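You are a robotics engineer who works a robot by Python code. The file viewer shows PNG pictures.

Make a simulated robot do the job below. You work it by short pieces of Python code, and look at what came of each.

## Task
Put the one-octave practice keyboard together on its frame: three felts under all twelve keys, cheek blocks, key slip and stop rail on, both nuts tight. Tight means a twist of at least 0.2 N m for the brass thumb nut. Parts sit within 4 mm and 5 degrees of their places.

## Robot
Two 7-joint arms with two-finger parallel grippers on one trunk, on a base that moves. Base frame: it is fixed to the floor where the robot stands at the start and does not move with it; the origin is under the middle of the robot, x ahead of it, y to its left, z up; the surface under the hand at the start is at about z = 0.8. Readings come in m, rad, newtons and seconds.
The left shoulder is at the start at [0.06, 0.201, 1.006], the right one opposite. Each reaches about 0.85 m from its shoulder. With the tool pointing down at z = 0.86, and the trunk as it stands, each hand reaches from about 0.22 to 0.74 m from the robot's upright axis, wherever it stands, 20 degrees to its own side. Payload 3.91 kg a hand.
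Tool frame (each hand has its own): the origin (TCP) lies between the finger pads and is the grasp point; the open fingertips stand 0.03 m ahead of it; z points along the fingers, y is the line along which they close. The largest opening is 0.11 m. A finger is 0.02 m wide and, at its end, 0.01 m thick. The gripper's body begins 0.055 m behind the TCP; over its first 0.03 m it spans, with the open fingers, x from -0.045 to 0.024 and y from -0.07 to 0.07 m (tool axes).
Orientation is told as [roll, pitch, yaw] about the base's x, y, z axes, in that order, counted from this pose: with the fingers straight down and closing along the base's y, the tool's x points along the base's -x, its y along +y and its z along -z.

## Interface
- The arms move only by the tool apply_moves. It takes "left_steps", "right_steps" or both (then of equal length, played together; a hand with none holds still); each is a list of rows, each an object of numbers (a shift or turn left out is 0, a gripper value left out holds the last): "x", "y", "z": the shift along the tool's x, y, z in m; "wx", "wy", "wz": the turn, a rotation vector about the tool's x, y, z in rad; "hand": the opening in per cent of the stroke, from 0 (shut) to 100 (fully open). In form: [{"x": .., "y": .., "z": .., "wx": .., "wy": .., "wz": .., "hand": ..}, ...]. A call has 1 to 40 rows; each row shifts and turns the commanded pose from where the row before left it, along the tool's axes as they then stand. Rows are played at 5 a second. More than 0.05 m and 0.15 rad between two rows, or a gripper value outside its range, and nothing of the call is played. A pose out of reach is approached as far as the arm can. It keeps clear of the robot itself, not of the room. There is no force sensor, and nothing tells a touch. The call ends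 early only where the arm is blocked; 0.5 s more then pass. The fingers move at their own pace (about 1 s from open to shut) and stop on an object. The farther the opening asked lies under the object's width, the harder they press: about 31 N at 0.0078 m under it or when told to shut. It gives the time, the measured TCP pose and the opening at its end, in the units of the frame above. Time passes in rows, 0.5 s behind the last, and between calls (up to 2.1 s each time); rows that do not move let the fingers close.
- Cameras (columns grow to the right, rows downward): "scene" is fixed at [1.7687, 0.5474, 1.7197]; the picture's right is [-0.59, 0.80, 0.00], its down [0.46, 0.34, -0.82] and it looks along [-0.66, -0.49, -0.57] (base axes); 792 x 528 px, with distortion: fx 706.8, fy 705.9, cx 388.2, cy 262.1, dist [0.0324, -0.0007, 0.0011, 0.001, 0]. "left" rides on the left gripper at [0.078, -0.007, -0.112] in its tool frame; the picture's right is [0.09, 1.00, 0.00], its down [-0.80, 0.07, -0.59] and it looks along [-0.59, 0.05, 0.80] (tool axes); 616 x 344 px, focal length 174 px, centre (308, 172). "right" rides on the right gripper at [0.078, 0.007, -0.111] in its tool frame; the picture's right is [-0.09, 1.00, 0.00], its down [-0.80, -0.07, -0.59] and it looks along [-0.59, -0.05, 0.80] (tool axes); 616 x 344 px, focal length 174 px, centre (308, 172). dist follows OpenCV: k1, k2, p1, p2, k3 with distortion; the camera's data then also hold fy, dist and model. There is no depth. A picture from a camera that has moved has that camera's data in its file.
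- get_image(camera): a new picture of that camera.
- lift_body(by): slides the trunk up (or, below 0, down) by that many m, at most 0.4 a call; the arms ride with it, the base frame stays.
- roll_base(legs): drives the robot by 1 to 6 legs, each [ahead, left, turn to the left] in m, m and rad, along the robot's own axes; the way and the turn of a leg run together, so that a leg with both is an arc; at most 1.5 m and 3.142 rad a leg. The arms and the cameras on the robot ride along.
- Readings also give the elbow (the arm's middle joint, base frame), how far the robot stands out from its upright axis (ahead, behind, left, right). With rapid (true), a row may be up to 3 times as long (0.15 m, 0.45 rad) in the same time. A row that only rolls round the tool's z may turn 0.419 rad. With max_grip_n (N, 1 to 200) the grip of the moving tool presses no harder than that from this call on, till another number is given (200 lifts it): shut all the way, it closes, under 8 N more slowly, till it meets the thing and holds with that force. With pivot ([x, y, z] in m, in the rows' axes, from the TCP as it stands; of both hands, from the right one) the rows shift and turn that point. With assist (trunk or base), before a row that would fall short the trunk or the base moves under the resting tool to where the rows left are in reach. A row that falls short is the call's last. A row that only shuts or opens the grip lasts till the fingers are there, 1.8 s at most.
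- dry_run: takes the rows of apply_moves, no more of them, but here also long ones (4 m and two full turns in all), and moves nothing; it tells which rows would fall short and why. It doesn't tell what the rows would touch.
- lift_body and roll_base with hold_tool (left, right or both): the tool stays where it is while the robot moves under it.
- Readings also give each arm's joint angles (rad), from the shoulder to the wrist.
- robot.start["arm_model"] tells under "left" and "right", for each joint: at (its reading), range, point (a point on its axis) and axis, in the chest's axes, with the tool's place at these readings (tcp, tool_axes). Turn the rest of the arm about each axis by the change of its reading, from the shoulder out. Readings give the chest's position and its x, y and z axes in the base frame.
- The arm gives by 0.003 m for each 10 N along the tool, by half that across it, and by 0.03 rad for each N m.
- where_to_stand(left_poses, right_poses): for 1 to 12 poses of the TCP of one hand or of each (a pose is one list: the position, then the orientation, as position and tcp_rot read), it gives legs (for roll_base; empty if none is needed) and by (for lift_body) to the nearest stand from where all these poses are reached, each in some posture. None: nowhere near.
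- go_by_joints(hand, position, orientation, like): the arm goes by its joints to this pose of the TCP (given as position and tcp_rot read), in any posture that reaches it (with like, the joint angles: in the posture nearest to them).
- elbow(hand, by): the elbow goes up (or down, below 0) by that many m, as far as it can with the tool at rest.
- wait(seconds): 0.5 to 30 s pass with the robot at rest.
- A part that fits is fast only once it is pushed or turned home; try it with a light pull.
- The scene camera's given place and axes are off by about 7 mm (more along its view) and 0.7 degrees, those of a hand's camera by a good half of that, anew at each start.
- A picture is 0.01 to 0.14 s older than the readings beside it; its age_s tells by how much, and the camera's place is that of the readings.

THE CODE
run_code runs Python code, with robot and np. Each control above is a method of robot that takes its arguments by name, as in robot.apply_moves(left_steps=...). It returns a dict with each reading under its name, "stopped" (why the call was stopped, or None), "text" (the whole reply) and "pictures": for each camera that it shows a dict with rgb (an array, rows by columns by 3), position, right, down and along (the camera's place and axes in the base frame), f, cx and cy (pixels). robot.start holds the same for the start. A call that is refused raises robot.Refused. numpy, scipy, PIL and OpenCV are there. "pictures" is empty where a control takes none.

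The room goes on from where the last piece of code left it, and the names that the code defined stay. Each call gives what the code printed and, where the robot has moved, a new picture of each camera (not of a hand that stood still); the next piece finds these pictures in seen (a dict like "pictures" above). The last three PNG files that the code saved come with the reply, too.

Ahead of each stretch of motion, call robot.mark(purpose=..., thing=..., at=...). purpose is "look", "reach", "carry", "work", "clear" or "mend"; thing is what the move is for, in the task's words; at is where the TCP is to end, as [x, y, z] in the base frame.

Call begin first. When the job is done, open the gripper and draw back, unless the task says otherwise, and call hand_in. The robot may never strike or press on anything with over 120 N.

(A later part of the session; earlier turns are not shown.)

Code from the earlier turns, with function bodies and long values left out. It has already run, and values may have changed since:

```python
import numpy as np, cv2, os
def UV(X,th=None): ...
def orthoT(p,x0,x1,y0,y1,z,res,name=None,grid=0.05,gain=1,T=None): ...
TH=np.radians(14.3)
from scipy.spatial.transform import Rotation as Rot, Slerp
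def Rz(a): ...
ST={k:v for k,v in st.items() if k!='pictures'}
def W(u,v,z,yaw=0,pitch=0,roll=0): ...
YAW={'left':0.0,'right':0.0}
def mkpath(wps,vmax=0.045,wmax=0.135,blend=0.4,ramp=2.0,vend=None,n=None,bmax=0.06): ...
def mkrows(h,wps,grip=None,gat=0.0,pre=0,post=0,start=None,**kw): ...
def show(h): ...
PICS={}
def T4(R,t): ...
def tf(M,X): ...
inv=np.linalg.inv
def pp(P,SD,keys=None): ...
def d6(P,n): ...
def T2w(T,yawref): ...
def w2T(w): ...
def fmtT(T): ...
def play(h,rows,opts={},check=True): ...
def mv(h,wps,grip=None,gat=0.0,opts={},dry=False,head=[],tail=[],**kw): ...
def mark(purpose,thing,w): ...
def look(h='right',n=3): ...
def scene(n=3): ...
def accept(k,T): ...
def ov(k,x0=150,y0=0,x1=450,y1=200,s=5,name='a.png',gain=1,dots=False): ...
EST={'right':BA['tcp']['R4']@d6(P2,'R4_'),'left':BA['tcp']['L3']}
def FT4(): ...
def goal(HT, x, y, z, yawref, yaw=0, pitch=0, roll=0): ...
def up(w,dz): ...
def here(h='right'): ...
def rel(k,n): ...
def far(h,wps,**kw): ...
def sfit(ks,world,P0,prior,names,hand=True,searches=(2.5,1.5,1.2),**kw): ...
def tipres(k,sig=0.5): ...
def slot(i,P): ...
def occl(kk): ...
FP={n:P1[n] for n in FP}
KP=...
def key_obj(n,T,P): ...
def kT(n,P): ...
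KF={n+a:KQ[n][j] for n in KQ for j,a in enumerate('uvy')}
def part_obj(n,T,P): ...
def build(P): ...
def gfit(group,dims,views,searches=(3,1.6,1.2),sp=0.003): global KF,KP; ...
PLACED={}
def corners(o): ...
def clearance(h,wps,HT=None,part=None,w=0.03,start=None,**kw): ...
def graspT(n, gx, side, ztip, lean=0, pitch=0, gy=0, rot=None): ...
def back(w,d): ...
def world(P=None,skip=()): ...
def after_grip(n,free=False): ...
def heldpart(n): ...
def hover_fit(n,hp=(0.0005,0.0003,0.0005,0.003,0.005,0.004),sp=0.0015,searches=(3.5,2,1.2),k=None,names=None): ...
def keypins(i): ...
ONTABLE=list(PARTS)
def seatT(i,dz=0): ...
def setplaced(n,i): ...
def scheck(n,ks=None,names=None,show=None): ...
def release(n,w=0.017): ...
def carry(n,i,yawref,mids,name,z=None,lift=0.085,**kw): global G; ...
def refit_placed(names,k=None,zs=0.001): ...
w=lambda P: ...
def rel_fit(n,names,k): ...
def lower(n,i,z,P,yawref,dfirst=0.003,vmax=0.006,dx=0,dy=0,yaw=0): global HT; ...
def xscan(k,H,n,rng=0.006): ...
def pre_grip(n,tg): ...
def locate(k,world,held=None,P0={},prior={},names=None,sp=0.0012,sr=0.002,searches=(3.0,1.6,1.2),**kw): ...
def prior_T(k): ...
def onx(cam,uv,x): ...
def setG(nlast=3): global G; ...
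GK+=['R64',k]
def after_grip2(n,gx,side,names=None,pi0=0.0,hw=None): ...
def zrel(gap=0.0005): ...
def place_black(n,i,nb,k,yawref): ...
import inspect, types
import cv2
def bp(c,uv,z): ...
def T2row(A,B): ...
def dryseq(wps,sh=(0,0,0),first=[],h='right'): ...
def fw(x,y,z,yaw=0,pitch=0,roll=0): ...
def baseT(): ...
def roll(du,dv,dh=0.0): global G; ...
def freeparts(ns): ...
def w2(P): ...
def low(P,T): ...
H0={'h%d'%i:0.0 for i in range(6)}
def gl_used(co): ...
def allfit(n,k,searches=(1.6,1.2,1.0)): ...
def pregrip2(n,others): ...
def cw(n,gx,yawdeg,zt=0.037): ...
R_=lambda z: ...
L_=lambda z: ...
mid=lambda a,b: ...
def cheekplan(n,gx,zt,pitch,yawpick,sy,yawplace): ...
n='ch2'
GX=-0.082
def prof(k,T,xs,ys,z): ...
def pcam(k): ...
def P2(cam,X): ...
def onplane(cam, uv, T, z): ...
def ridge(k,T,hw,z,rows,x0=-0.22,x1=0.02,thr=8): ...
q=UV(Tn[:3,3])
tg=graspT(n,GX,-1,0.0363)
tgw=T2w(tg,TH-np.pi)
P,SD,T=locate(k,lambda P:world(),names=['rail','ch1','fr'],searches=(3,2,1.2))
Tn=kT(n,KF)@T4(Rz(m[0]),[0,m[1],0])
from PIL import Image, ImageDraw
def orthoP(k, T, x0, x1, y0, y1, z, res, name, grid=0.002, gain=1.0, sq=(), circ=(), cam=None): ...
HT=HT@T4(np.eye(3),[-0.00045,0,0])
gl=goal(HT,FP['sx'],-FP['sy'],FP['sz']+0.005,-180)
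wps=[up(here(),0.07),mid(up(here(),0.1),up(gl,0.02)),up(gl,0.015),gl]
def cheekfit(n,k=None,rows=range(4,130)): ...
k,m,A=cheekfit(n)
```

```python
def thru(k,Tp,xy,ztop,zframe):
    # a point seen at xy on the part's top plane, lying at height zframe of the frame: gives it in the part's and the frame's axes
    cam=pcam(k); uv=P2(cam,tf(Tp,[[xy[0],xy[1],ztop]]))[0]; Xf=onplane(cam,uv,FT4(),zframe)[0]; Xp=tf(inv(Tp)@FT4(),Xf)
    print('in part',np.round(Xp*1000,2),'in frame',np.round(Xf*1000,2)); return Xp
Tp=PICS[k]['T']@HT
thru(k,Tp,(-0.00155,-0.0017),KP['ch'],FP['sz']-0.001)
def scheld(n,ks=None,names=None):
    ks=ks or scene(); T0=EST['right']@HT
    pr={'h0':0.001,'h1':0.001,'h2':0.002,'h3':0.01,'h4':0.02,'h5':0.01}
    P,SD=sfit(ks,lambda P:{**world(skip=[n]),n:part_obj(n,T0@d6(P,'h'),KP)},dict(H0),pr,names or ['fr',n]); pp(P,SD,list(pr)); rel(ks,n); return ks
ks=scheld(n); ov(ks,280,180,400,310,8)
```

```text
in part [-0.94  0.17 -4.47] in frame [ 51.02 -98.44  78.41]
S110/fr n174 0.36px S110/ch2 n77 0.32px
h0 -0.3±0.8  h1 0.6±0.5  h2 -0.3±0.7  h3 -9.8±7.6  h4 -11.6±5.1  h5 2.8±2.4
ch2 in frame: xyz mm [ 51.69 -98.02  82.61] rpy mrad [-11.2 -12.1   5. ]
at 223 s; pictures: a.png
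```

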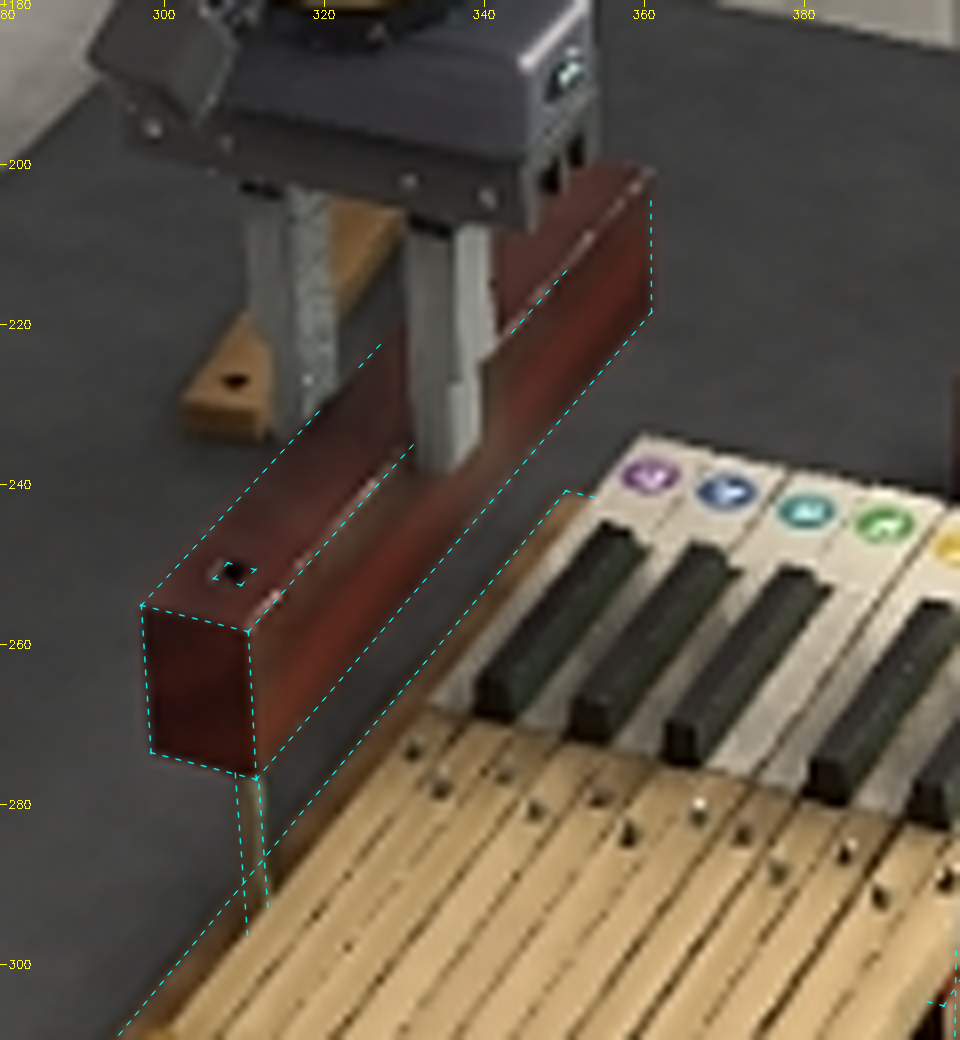

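```python
HT=HT@T4(Rz(0.003),[0,0.0001,0])
def steps(lst,post=1,tail=[],opts={}):
    # several small shifts (dx,dy,dz,dyaw) in the frame's axes, one row each
    T=EST['right'].copy(); R=FT4()[:3,:3]; rows=[]
    for s in lst:
        B=T.copy(); B[:3,3]+=R@np.array(s[:3]); dy_=s[3] if len(s)>3 else 0.0; B[:3,:3]=Rz(dy_)@T[:3,:3]; rows.append(T2row(T,B)); T=B; YAW['right']+=dy_
    r=play('right',rows+[dict(x=0.0)]*post+list(tail),opts,check=False); show('right'); return r
steps([(-0.0008,0.0005,-0.001,-0.0045),(0,0,-0.001),(0,0,-0.003),(0,0,-0.004),(0,0,-0.005)])
k,m,A=cheekfit(n)
orthoP(k,PICS[k]['T']@HT,-0.012,0.012,-0.018,0.018,KP['ch'],0.00004,'b.png',gain=2.0,sq=[(0,0,0.008,0.008),(0,0,0.1,0.0294)])
ks=scheld(n)
```

```text
right t=224.0 uvz=(0.7359 -0.4915 0.9368) roll -0.17 pitch 0.23 yaw -179.66 grip 0.0294 elbow [ 0.538 -0.271  1.249] q [ 0.83  0.91 -1.17  1.12  0.91  1.22  2.29]
R111/k3 n39 0.41px R111/F n11 0.49px R111/E n44 0.20px R111/B n3 0.50px R111/k1 n24 0.43px R111/k4 n123 0.28px R111/k5 n93 0.37px R111/fr n70 0.34px R111/A n18 0.47px R111/G n31 0.33px R111/C n95 0.45px R111/k2 n66 0.32px R111/D n59 0.41px
R111 vis (0.7374 -0.4914 0.9381) r0.07 p0.17 y-179.74 | read-vis [-0.8  0.7  1.6  2.9  1.7 -0.7] pred-vis [ 1.3 -0.   1.   1.  -1.3 -4.5]
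side -1 n 76 x -63..15 y0 -14.77 slope 2.1 rms 0.17
side 1 n 90 x -60..17 y0 15.43 slope -4.3 rms 0.47
centre y0 0.33 mm, yaw -1.1 mrad, half width 15.29
ch2 in frame: xyz mm [ 49.95 -98.82  70.01] rpy mrad [-2.3 -1.8 -3.8]
S112/fr n170 0.36px S112/ch2 n77 0.36px
h0 0.0±0.8  h1 0.2±0.5  h2 -0.2±0.7  h3 -8.4±7.7  h4 -15.8±5.2  h5 1.9±2.0
ch2 in frame: xyz mm [ 49.96 -98.58  69.82] rpy mrad [-10.8 -17.5  -1.8]
at 224 s; pictures: scene, right, b.png
```

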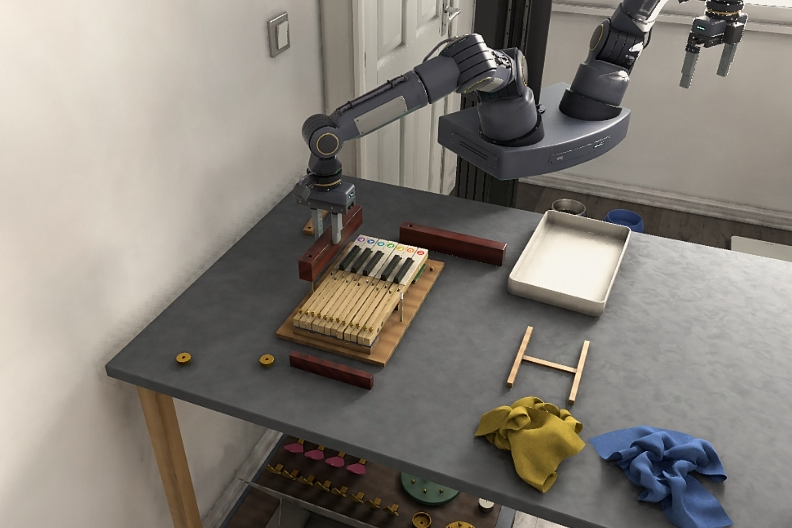

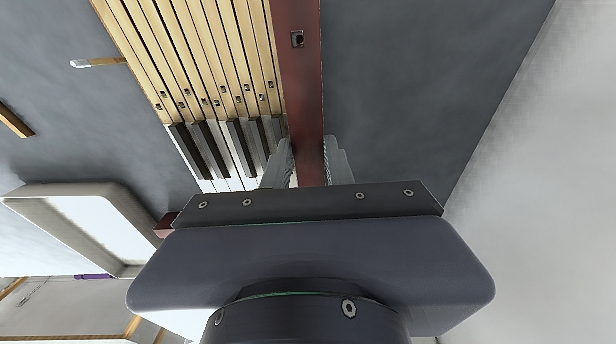

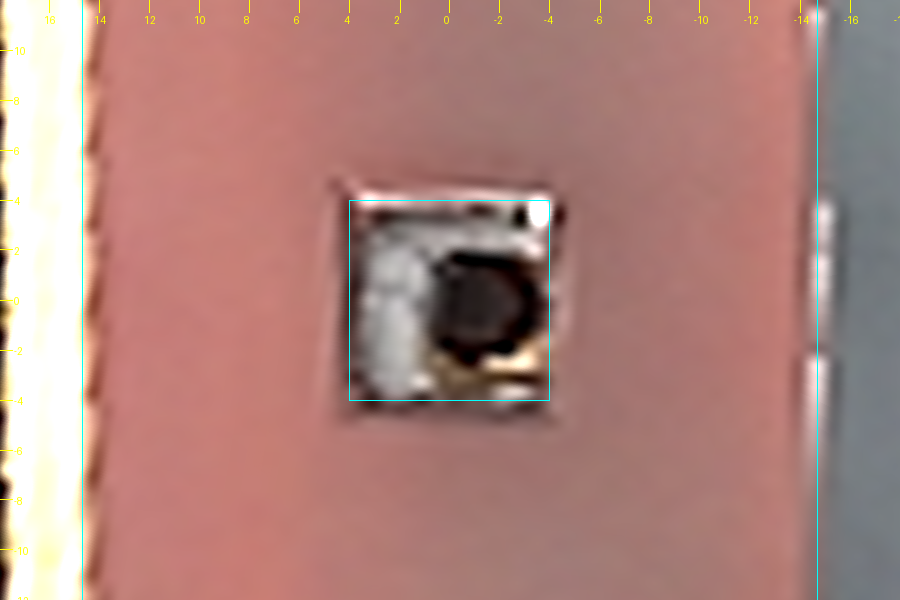

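```python
steps([(0.0005,0,-0.004),(0,0,-0.008),(0,0,-0.01),(0,0,-0.01),(0,0,-0.008),(0,0,-0.005)])
k,m,A=cheekfit(n)
orthoP(k,PICS[k]['T']@HT,-0.012,0.012,-0.018,0.018,KP['ch'],0.00004,'b.png',gain=2.0,sq=[(0,0,0.008,0.008),(0,0,0.1,0.0294)])
ks=scheld(n); ov(k,130,0,490,240,4)
```

```text
right t=225.5 uvz=(0.7363 -0.4912 0.8907) roll -0.17 pitch 0.23 yaw -179.66 grip 0.0294 elbow [ 0.546 -0.272  1.224] q [ 0.86  0.99 -1.14  1.11  0.96  1.16  2.27]
R113/k3 n57 0.36px R113/F n27 0.77px R113/E n64 0.25px R113/B n48 0.41px R113/k1 n25 0.46px R113/k4 n129 0.49px R113/k5 n107 0.42px R113/fr n35 0.36px R113/A n9 0.44px R113/G n43 0.23px R113/C n109 0.39px R113/k2 n79 0.29px R113/D n67 0.19px
R113 vis (0.7378 -0.4916 0.8931) r0.09 p0.15 y-179.77 | read-vis [-0.4  0.5  1.6  3.3  2.3 -0.6] pred-vis [ 0.  -0.1 -0.   0.2  0.3 -0.5]
side -1 n 87 x -44..15 y0 -14.73 slope -1.2 rms 0.18
side 1 n 75 x -60..17 y0 15.21 slope 6.4 rms 0.19
centre y0 0.24 mm, yaw 2.6 mrad, half width 14.75
ch2 in frame: xyz mm [ 50.4  -99.    24.96] rpy mrad [-2.5 -1.4 -4.3]
S114/fr n139 0.37px S114/ch2 n41 0.41px
h0 -0.2±0.8  h1 0.3±0.6  h2 0.1±0.8  h3 -4.5±8.8  h4 -11.4±8.2  h5 4.2±3.1
ch2 in frame: xyz mm [ 50.2  -98.73  25.03] rpy mrad [ -7.1 -12.8  -0.1]
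at 226 s; pictures: scene, right, b.png, a.png
```

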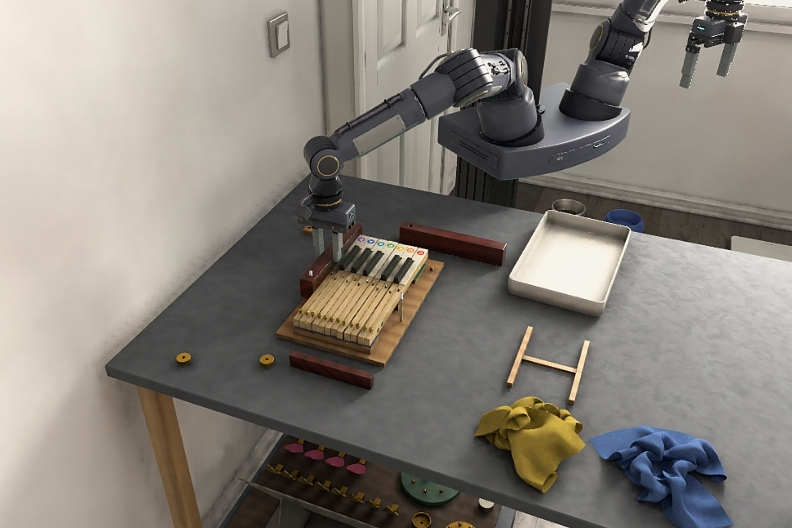

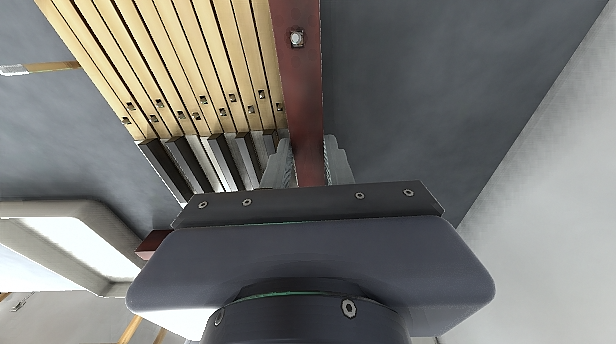

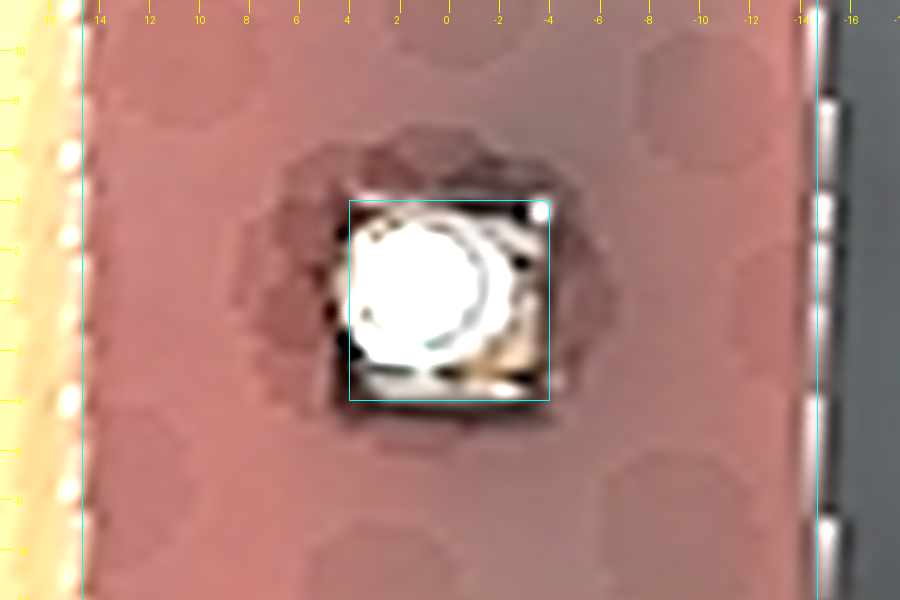

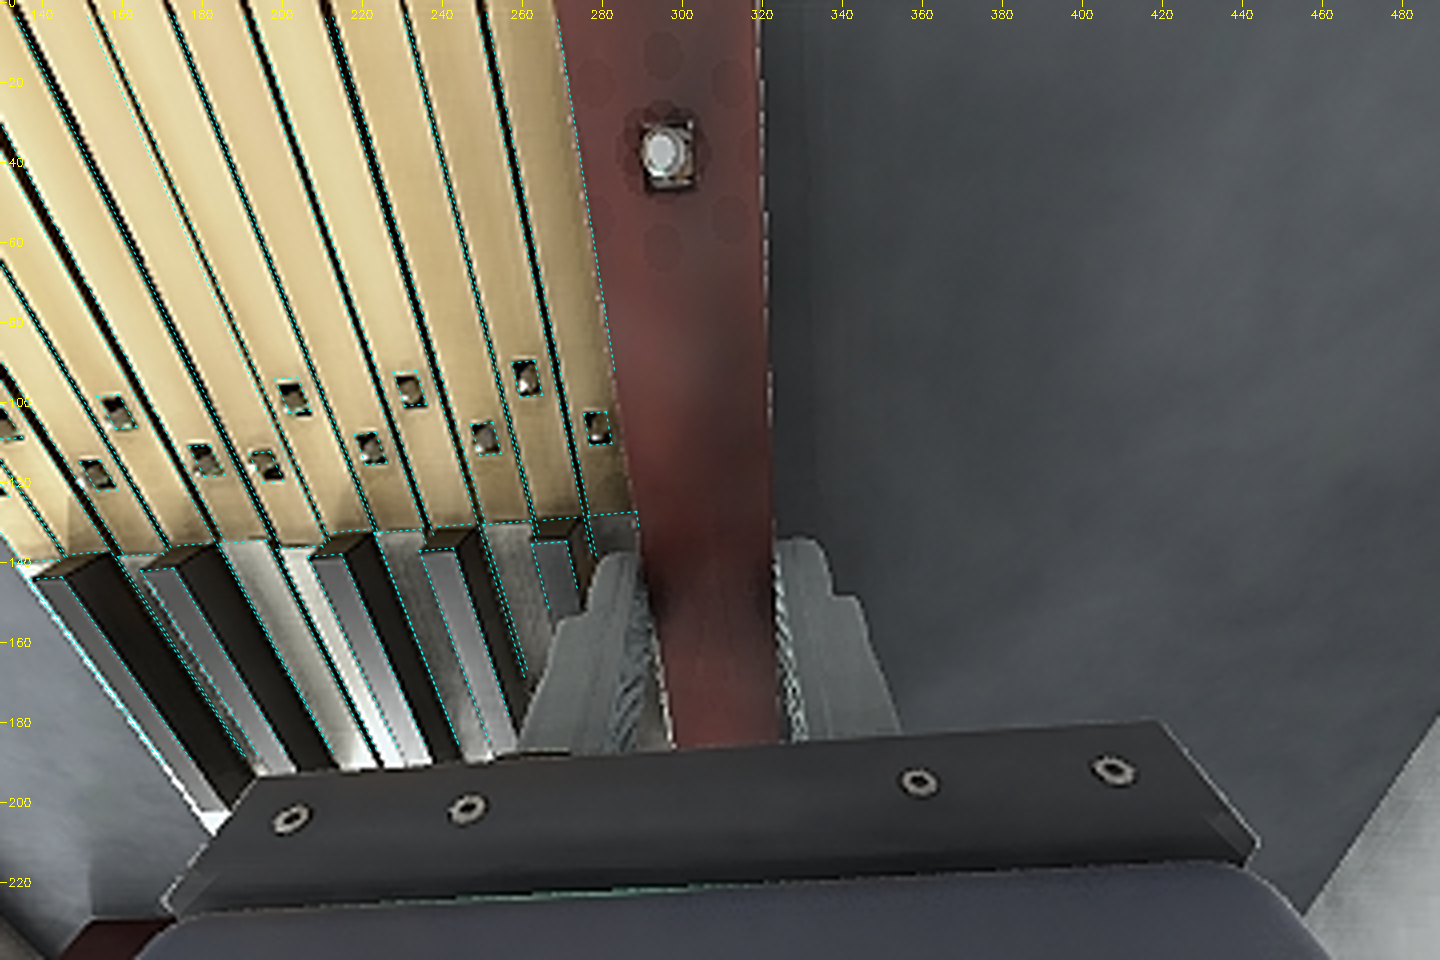

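```python
steps([(0.0002,0,-0.004),(0,0,-0.004),(0,0,-0.003),(0,0,-0.002)])
k,m,A=cheekfit(n)
ks=scheld(n); ov(ks,280,200,400,310,8)
```

```text
right t=226.6 uvz=(0.7392 -0.4909 0.8800) roll -0.11 pitch 0.00 yaw -179.60 grip 0.0294 elbow [ 0.548 -0.276  1.213] q [ 0.87  1.01 -1.13  1.1   0.97  1.14  2.27]
R115/k3 n69 0.35px R115/F n35 0.66px R115/E n69 0.24px R115/B n72 0.50px R115/k1 n38 0.42px R115/k4 n151 0.42px R115/k5 n95 0.40px R115/fr n39 0.32px R115/A n10 0.39px R115/G n53 0.23px R115/C n135 0.48px R115/k2 n82 0.33px R115/D n74 0.19px
R115 vis (0.7377 -0.4911 0.8807) r-0.00 p0.02 y-179.72 | read-vis [ 0.9  0.6  0.7  1.3 -0.4 -1.7] pred-vis [ 0.3  0.4  0.5 -1.5  2.2  0.9]
side -1 n 85 x -47..15 y0 -14.53 slope 1.4 rms 0.19
side 1 n 64 x -59..17 y0 14.70 slope 0.2 rms 0.23
centre y0 0.08 mm, yaw 0.8 mrad, half width 14.65
ch2 in frame: xyz mm [ 50.11 -98.37  12.33] rpy mrad [-1.   0.7 -3.3]
S116/fr n140 0.36px S116/ch2 n39 0.30px
h0 -0.0±0.8  h1 0.2±0.6  h2 -0.2±0.8  h3 -5.0±8.6  h4 -20.0±8.7  h5 5.9±5.1
ch2 in frame: xyz mm [ 50.1  -98.19  12.13] rpy mrad [ -6.  -19.2   2.6]
at 227 s; pictures: scene, right, a.png
```

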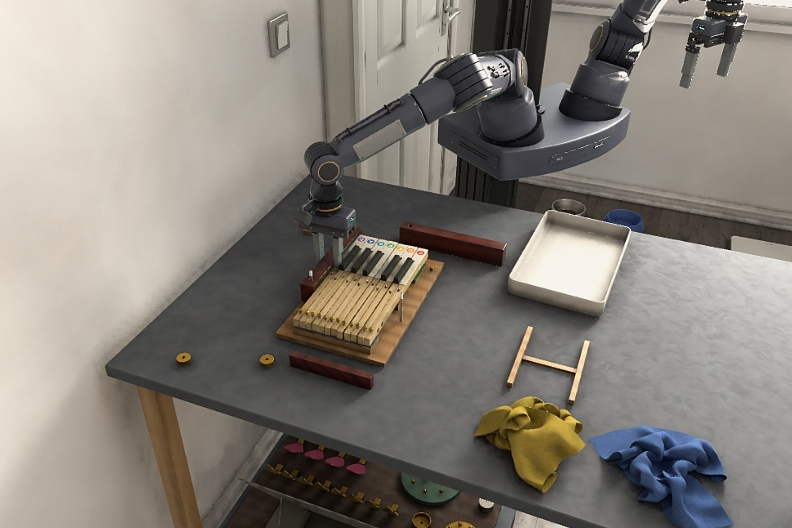

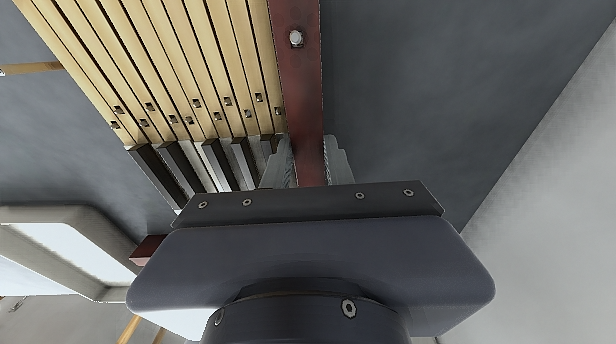

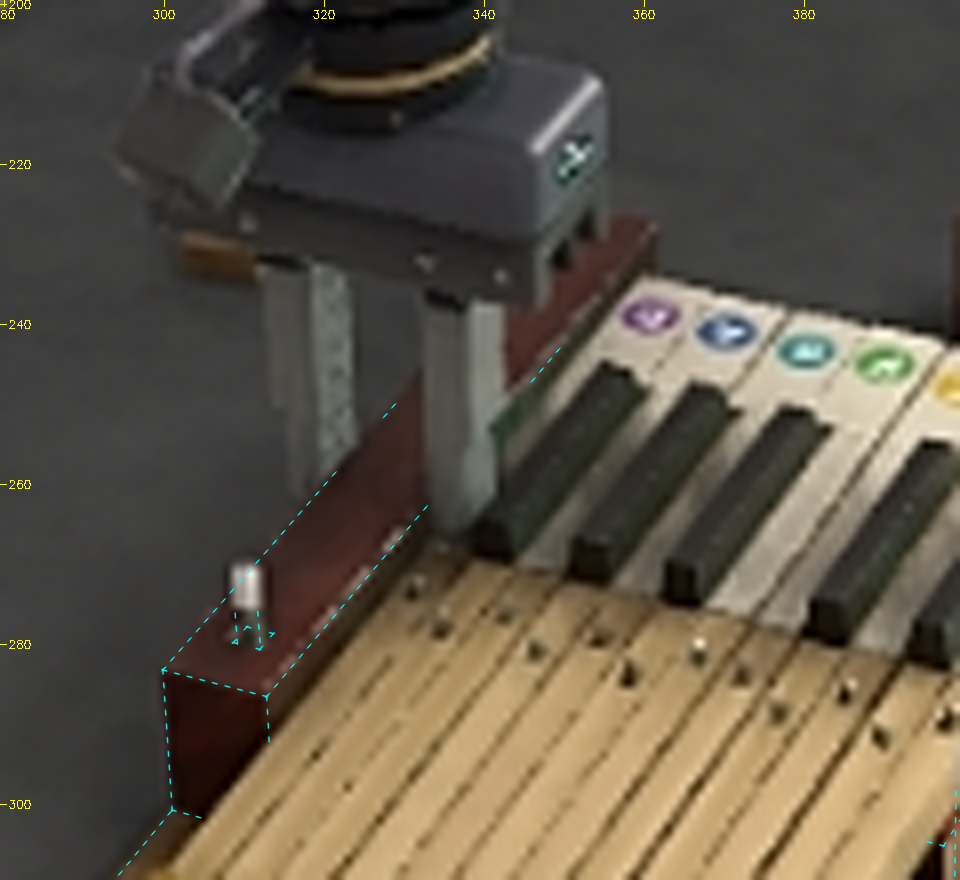

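```python
release('cheek block (right)',0.0345)
PLACED[n]=FT4()@T4(np.eye(3),[FP['sx'],-FP['sy'],FP['bt']])
k=look()
try:
    o=world(); print(list(o))
except Exception as e: print('world fails',e)
P,SD,T=locate(k,lambda P:world(),names=['fr']+[m for m in PLACED if m[:2]!='ch'],sp=0.002,searches=(3,2,1.2)); accept(k,T); GK.append(k)
m=ridge(k,PLACED[n],KP['cw'],KP['ch'],range(4,130))
orthoP(k,PLACED[n],-0.012,0.012,-0.018,0.018,KP['ch'],0.00004,'b.png',gain=1.6,sq=[(0,0,0.008,0.008),(0,0,0.1,0.0294)])
```

```text
right t=227.6 uvz=(0.7386 -0.4906 0.8802) roll 0.00 pitch 0.00 yaw -179.60 grip 0.0346 elbow [ 0.553 -0.277  1.218] q [ 0.87  1.01 -1.13  1.1   0.97  1.14  2.27]
['fr', 'b', 'r', 'g', 'E', 'D', 'F', 'B', 'C', 'k4', 'k5', 'A', 'k1', 'G', 'k3', 'k2', 'ch2', 'ch1', 'slip', 'rail']
R117/k3 n66 0.36px R117/F n34 0.76px R117/E n69 0.20px R117/B n60 0.54px R117/k1 n35 0.34px R117/k4 n153 0.30px R117/k5 n90 0.26px R117/fr n38 0.27px R117/A n10 0.32px R117/G n53 0.24px R117/C n134 0.51px R117/k2 n84 0.32px R117/D n68 0.34px
R117 vis (0.7375 -0.4905 0.8804) r-0.04 p-0.03 y-179.75 | read-vis [ 0.7 -0.1 -0.  -0.3  0.3 -1.9] pred-vis [ 0.2  0.6 -0.3 -0.7  0.9 -0.6]
side -1 n 97 x -63..14 y0 -14.03 slope -1.1 rms 0.20
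side 1 n 26 x -60..16 y0 16.01 slope 3.7 rms 0.27
centre y0 0.99 mm, yaw 1.3 mrad, half width 14.88
at 228 s; pictures: scene, right, b.png
```

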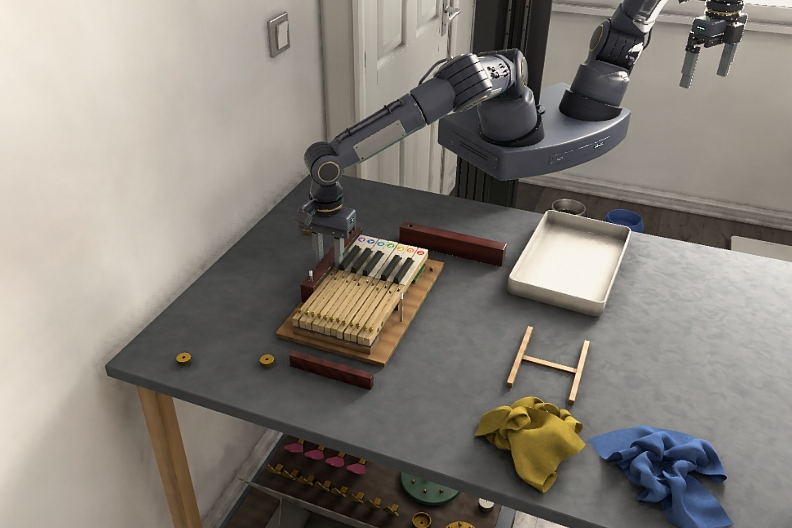

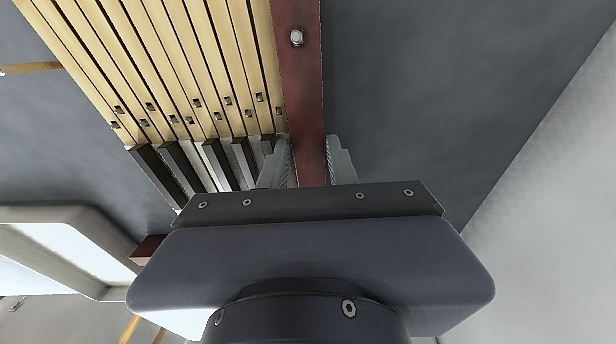

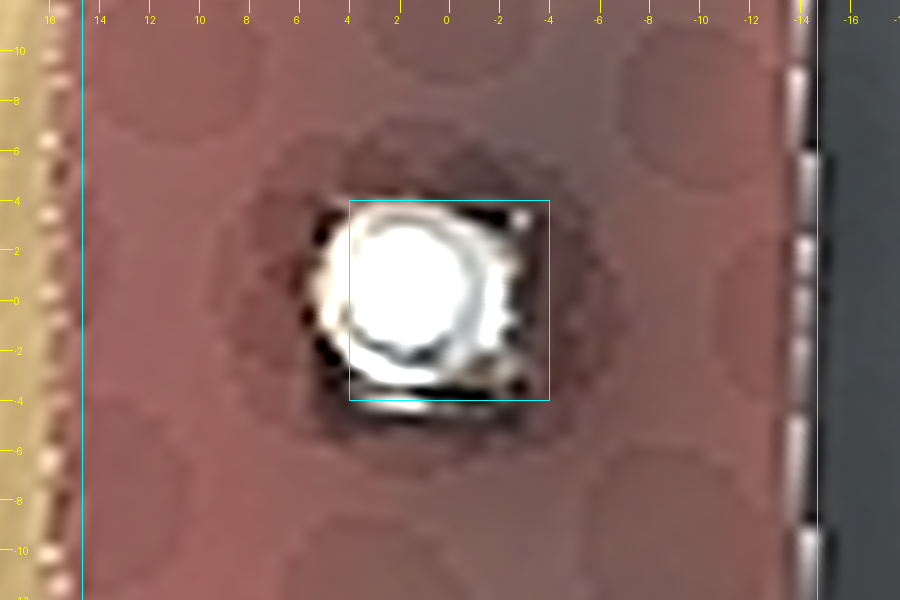

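```python
PLACED['ch2']=FT4()@T4(Rz(0.001),[FP['sx']-0.0003,-FP['sy']+0.0008,FP['bt']])
ks=scheck('ch2'); ov(ks,280,200,400,310,8)
setG(); s0=up(here(),0.06)
def cheekplan(n,gx,side,zt,yawpick,sy,yawplace):
    t=graspT(n,gx,side,zt); H=inv(t)@kT(n,KF); c=T2w(t,TH+np.radians(yawpick))
    pl=lambda z:goal(H,FP['sx'],sy*FP['sy'],z,yawplace)
    return [up(c,0.08),c,up(c,0.09),pl(0.09),pl(0.01),pl(0.08)]
a=cheekplan('ch1',-0.082,-1,0.037,90,1,180); dryseq([s0,s0+(a[0]-s0)/3,s0+2*(a[0]-s0)/3]+a)
a=cheekplan('ch1',-0.133,1,0.037,-90,1,0); dryseq([s0]+a)
print(ST["right joints allow a turn about the tool's z of"])
```

```text
S118/fr n141 0.35px S118/ch2 n38 0.38px
x -0.0±1.0  y 0.0±0.5  z 0.8±0.9  ro -16.1±12.4  pi -7.4±9.9  ya 1.8±5.4
every row is in reach
every row is in reach
[0.698, -6.109]
at 228 s; pictures: scene, a.png
```

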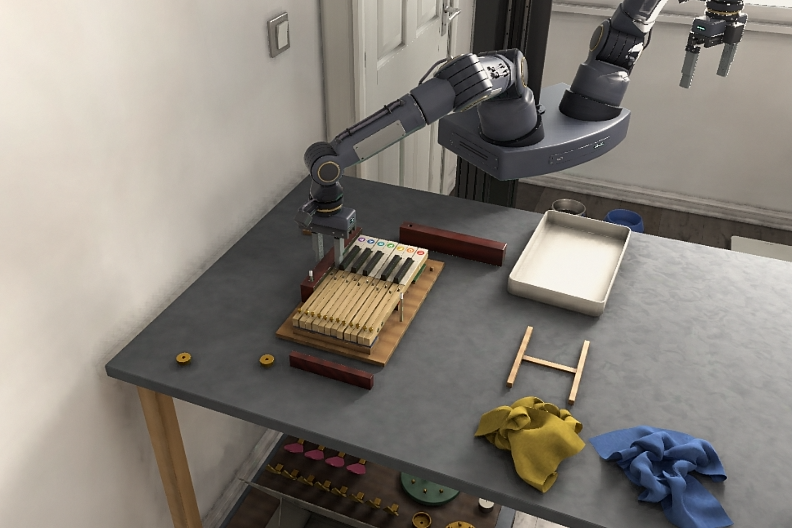

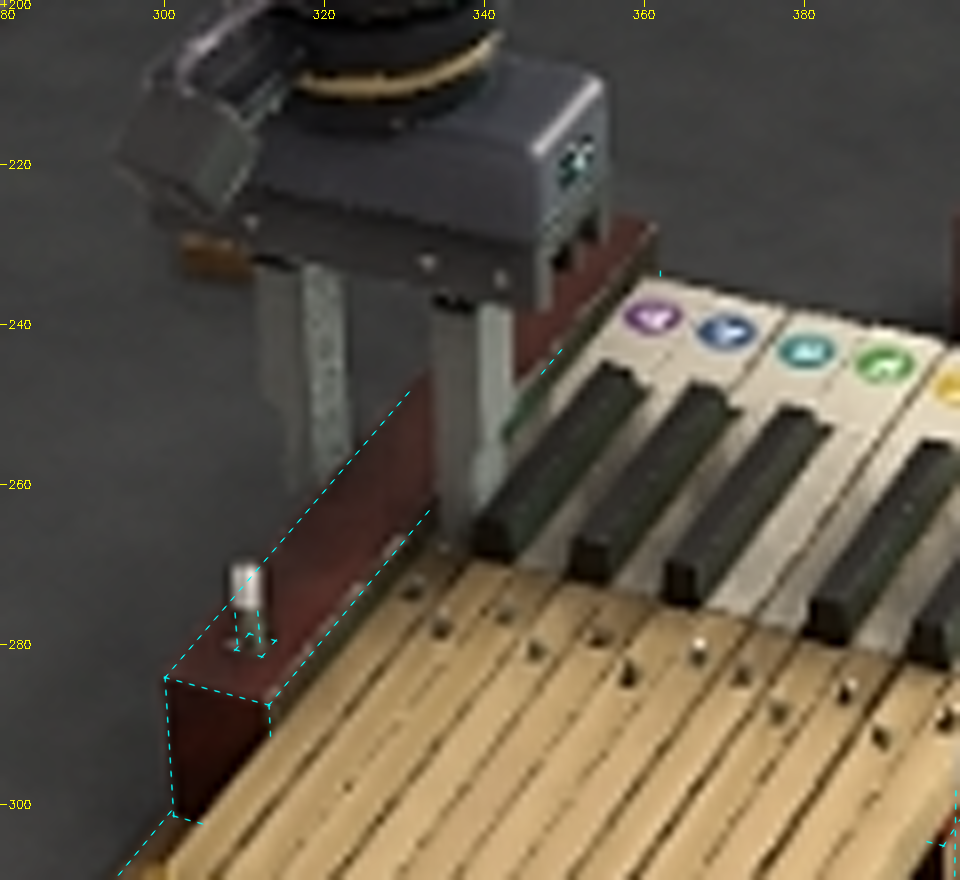

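```python
a=cheekplan('ch1',-0.084,-1,0.037,90,1,180)
for ex in (4,10,20):
    b=[x.copy() for x in a]; e1=b[4].copy(); e1[5]+=np.radians(ex); e0=b[3].copy(); e0[5]+=np.radians(ex)
    print(ex); dryseq([s0,s0+(a[0]-s0)/3,s0+2*(a[0]-s0)/3]+b[:4]+[e0,e1])
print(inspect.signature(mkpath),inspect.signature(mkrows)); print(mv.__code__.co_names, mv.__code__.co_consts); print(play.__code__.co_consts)
```

```text
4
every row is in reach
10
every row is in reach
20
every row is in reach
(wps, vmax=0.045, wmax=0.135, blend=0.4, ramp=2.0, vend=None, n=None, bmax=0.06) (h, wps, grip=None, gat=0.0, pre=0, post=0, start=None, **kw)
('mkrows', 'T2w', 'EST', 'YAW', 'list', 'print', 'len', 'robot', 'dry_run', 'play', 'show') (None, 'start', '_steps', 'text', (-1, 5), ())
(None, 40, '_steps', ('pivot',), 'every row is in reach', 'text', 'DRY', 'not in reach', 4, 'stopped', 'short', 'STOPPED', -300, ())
at 228 s; pictures: scene
```

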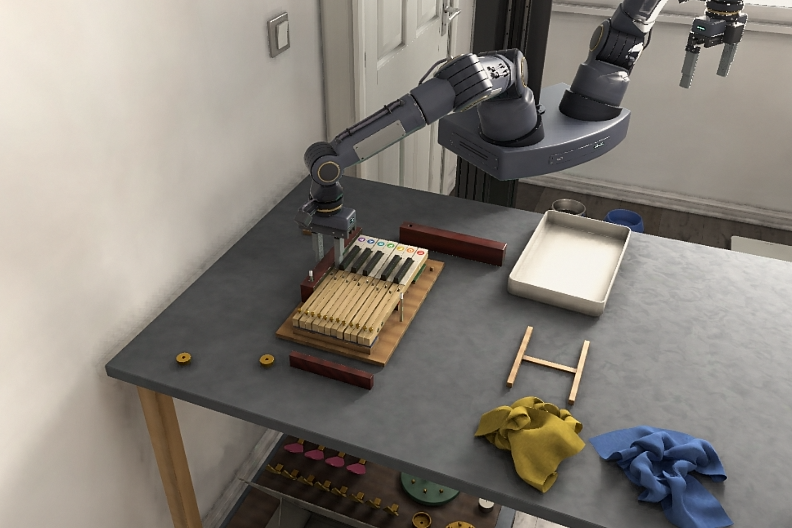

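```python
setG(); n='ch1'; GX=-0.086; tg=graspT(n,GX,-1,0.0363); tgw=T2w(tg,TH+np.pi/2)
wps=[up(here(),0.055),W(0.62,-0.39,0.955,-40),up(tgw,0.065),up(tgw,0.026)]
m=clearance('right',wps+[tgw],w=0.047); assert m['chest']>0.02 and m['stud']>0.01
mark('reach','cheek block (left)',tgw); far('right',wps,grip=0.047,gat=0.4,post=2,wmax=0.22,vmax=0.03,opts=dict(rapid=True))
k=look(); P,SD,T=locate(k,lambda P:world(),names=['fr','rail','C','D','E','F','G','A','B'],sp=0.002,searches=(4,2,1.2)); accept(k,T); GK.append(k)
m=ridge(k,kT(n,KF),KP['cw'],KP['ch'],range(4,184))
Tn=kT(n,KF)@T4(Rz(m[0]),[0,m[1],0])
orthoP(k,Tn,-0.012,0.024,-0.018,0.018,KP['ch'],0.00004,'b.png',gain=1.8,sq=[(0,0,0.008,0.008),(0,0,0.043,0.0294)]); ov(k,60,0,560,240,3)
```

```text
clear {'wall': 0.236, 'chest': 0.174, 'stud': 0.072}
right t=233.4 uvz=(0.5250 -0.3001 0.8926) roll -0.06 pitch -0.17 yaw 89.52 grip 0.0464 elbow [ 0.425 -0.311  1.393] q [ 0.74  0.35 -0.35  2.19 -0.15  0.32 -1.5 ]
R119/F n88 0.42px R119/E n95 0.37px R119/fr n200 0.28px R119/G n41 0.63px R119/C n129 0.42px R119/D n147 0.33px
R119 vis (0.5243 -0.3006 0.8933) r-0.06 p-0.06 y89.44 | read-vis [ 0.5 -1.2  0.3  0.2 -2.5 -0.8] pred-vis [-1.1 -1.5  0.7 -1.1  1.  -0.3]
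side -1 n 156 x -148..15 y0 -14.65 slope -5.9 rms 0.31
side 1 n 97 x -145..17 y0 14.69 slope -2.9 rms 0.30
centre y0 0.02 mm, yaw -4.4 mrad, half width 14.58
at 233 s; pictures: scene, right, b.png, a.png
```

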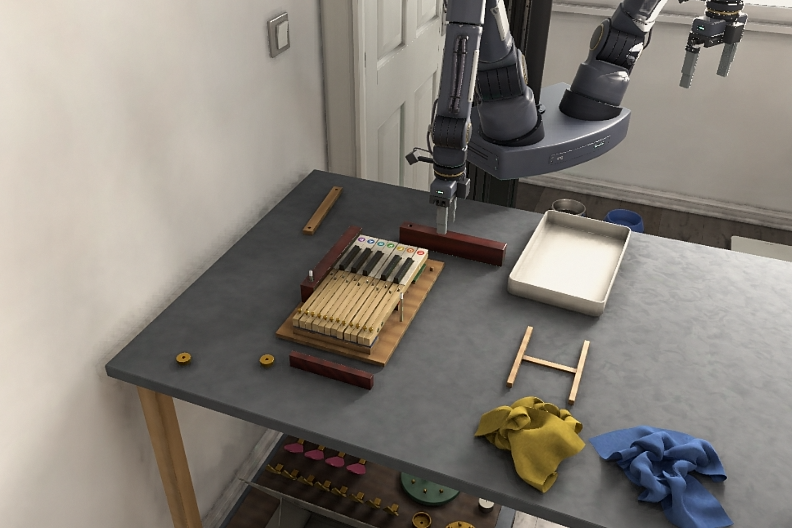

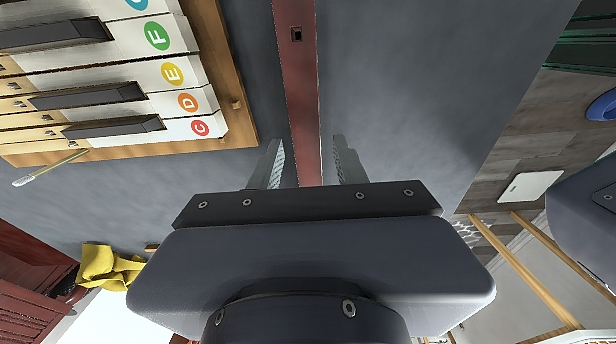

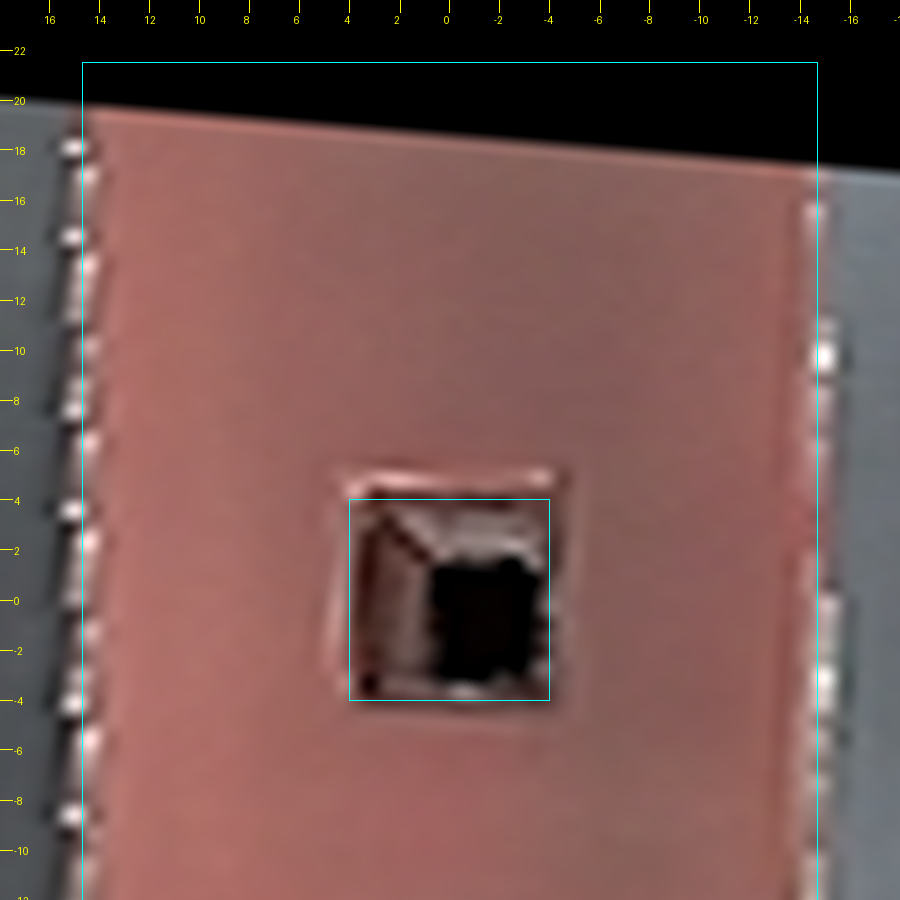

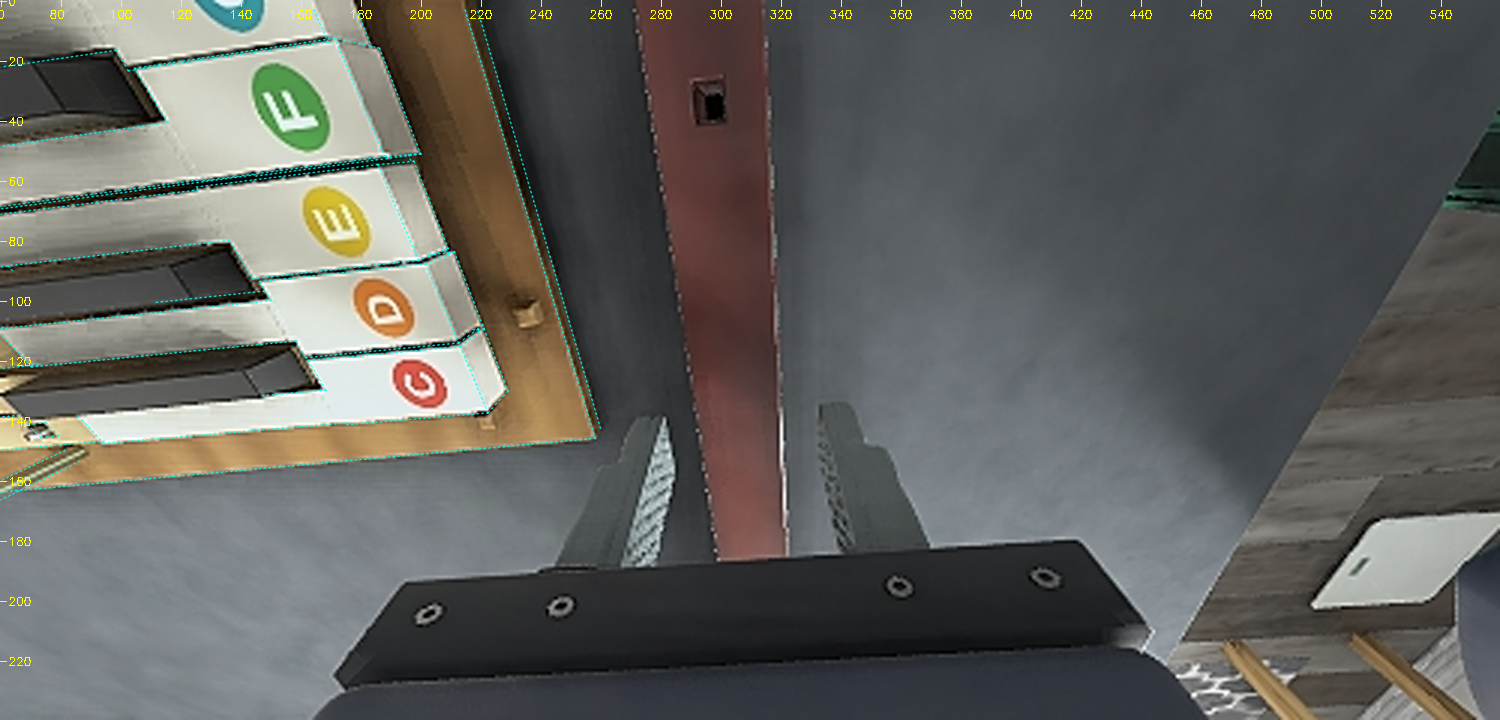

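```python
Tn=Tn@T4(np.eye(3),[0.0003,0,0]); q=UV(Tn[:3,3]); KF.update(ch1u=q[0],ch1v=q[1],ch1y=KF['ch1y']+m[0])
GX=-0.087; tg=graspT(n,GX,-1,0.0360); tgw=T2w(tg,TH+np.pi/2)
mv('right',[tgw],vmax=0.012,post=1,tail=[dict(hand=0.0)])
k=look(); P,SD,T=locate(k,lambda P:world(),names=['fr','C','D','E','F','G'],sp=0.002,searches=(4,2,1.2)); accept(k,T); GK.append(k)
m=ridge(k,kT(n,KF),KP['cw'],KP['ch'],range(4,130))
Tn=kT(n,KF)@T4(Rz(m[0]),[0,m[1],0]); HT=inv(T)@Tn; print(np.round(HT,4))
orthoP(k,Tn,-0.012,0.012,-0.018,0.018,KP['ch'],0.00004,'b.png',gain=1.8,sq=[(0,0,0.008,0.008),(0,0,0.1,0.0294)])
print('tips',np.round(tf(inv(HT),[0,0,0.03])*1000,1))
```

```text
right t=235.7 uvz=(0.5273 -0.2968 0.8649) roll 0.17 pitch -0.11 yaw 89.46 grip 0.0294 elbow [ 0.446 -0.304  1.371] q [ 0.77  0.45 -0.32  2.17 -0.14  0.25 -1.5 ]
R120/F n68 0.44px R120/E n69 0.45px R120/fr n211 0.35px R120/G n17 0.57px R120/C n120 0.38px R120/D n134 0.32px
R120 vis (0.5268 -0.2973 0.8676) r0.30 p0.10 y89.25 | read-vis [ 0.4 -0.8  1.9  2.7 -3.2 -2.3] pred-vis [ 1.5  0.6  1.3  5.3 -1.7  0.8]
side -1 n 109 x -69..5 y0 -14.14 slope -6.9 rms 0.21
side 1 n 78 x -64..11 y0 15.20 slope -0.8 rms 0.21
centre y0 0.53 mm, yaw -3.9 mrad, half width 14.49
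[[ 1.00e+00  4.60e-03  1.70e-03  8.84e-02]
 [ 4.60e-03 -1.00e+00  5.30e-03 -2.00e-04]
 [ 1.70e-03 -5.30e-03 -1.00e+00  6.75e-02]
 [ 0.00e+00  0.00e+00  0.00e+00  1.00e+00]]
tips [-88.5  -0.5  37.3]
at 236 s; pictures: scene, right, b.png
```

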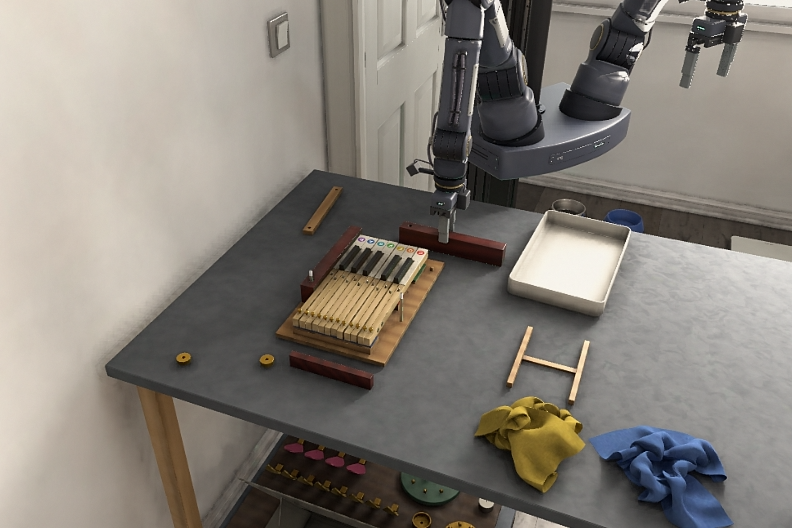

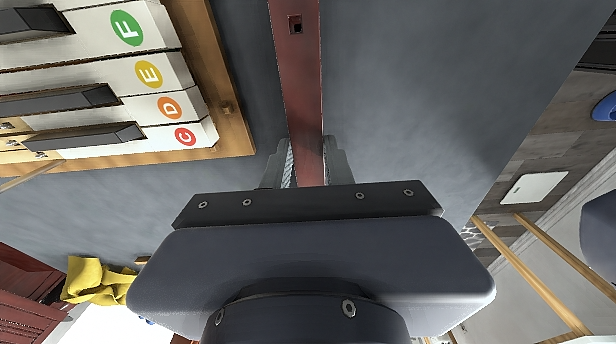

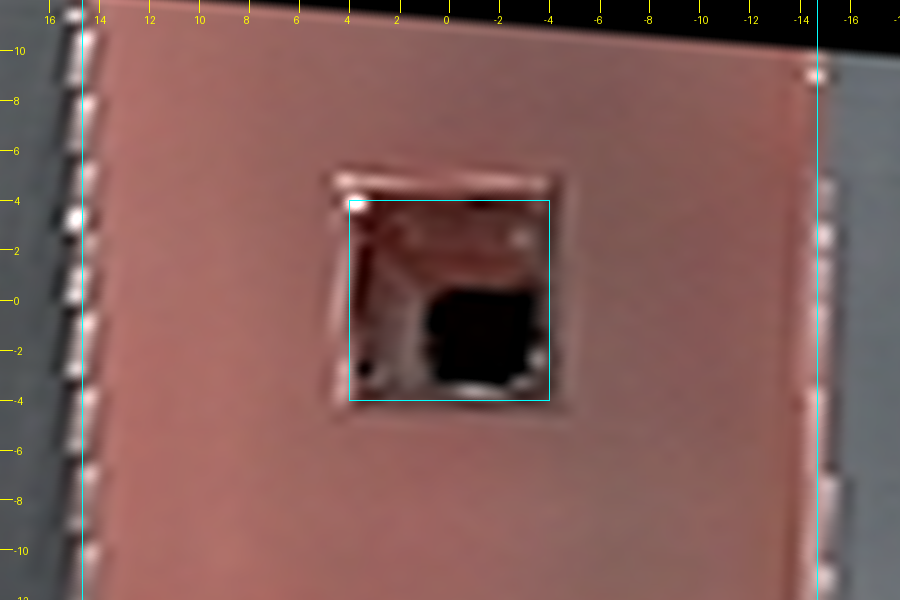

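```python
ptop=tf(HT,[0.00035,0,KP['ch']]); Rn=np.diag([1.,-1,-1])@Rot.from_euler('xyz',[0.0,-0.001,-0.004]).as_matrix()
HT=T4(Rn,ptop-Rn@np.array([0,0,KP['ch']])); print(np.round(HT,4)); ONTABLE.remove(n)
setG(); gl=goal(HT,FP['sx'],FP['sy'],FP['sz']+0.0055,180); print(fmtT(w2T(gl)))
wps=[up(here(),0.085),W(0.63,-0.295,0.968,140),up(gl,0.015),gl]
m=clearance('right',wps,HT,n,0.029); assert m['stud']>0.001 and m['chest']>0.02
mark('carry','cheek block (left)',up(gl,-0.07)); far('right',wps,post=2)
def cheekfit(n,k=None,rows=range(4,130)):
    k=k or look()
    P,SD,T=locate(k,lambda P:world(skip=[n]),held=lambda P,T:{n:part_obj(n,T@HT,KP)},names=['fr']+[m for m in PLACED if m[:2]!='ch'],sp=0.002,searches=(4,2,1.2)); accept(k,T)
    m=ridge(k,T@HT,KP['cw'],KP['ch'],rows); A=rel(k,n); return k,m,A
k,m,A=cheekfit(n); GK.append(k)
orthoP(k,PICS[k]['T']@HT,-0.012,0.012,-0.018,0.018,KP['ch'],0.00003,'b.png',gain=1.8,sq=[(0,0,0.008,0.008),(0,0,0.1,0.0294)])
ks=scheld(n); ov(ks,360,190,480,330,7)
```

```text
[[ 1.      0.004  -0.001   0.0889]
 [ 0.004  -1.     -0.     -0.    ]
 [-0.001   0.     -1.      0.0675]
 [ 0.      0.      0.      1.    ]]
(0.7301 -0.2950 0.9528) r-0.00 p-0.06 y-179.48
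clear {'wall': 0.377, 'chest': 0.175, 'stud': 0.008}
right t=239.7 uvz=(0.7316 -0.2962 0.9519) roll -0.40 pitch -0.17 yaw 180.46 grip 0.0294 elbow [ 0.48  -0.336  1.338] q [ 1.02  0.56  0.08  1.36 -0.29  0.95 -3.  ]
R121/k3 n75 0.68px R121/F n37 0.30px R121/E n49 0.38px R121/B n77 0.40px R121/k1 n76 0.46px R121/k4 n51 0.48px R121/k5 n60 0.32px R121/fr n9 0.48px R121/A n39 0.20px R121/G n37 0.65px R121/C n9 0.26px R121/k2 n69 0.57px R121/D n52 0.44px
R121 vis (0.7322 -0.2966 0.9513) r-0.15 p-0.17 y-179.63 | read-vis [-0.3  0.2 -0.5  2.7  1.  -2.1] pred-vis [-2.1 -1.6 -1.5 -2.6  1.9 -2.6]
side -1 n 119 x -70..8 y0 -15.35 slope 7.5 rms 0.13
side 1 n 40 x -66..10 y0 14.97 slope -5.5 rms 0.12
centre y0 -0.19 mm, yaw 1.0 mrad, half width 15.55
ch1 in frame: xyz mm [52.61 96.95 83.27] rpy mrad [ 2.5  1.9 -2.6]
S122/fr n135 0.36px S122/ch1 n64 0.45px
h0 -0.3±0.9  h1 0.6±0.4  h2 1.1±0.8  h3 10.0±7.5  h4 -5.1±7.1  h5 9.6±3.1
ch1 in frame: xyz mm [52.35 97.58 84.38] rpy mrad [12.5 -3.2  6.9]
at 240 s; pictures: scene, right, b.png, a.png
```

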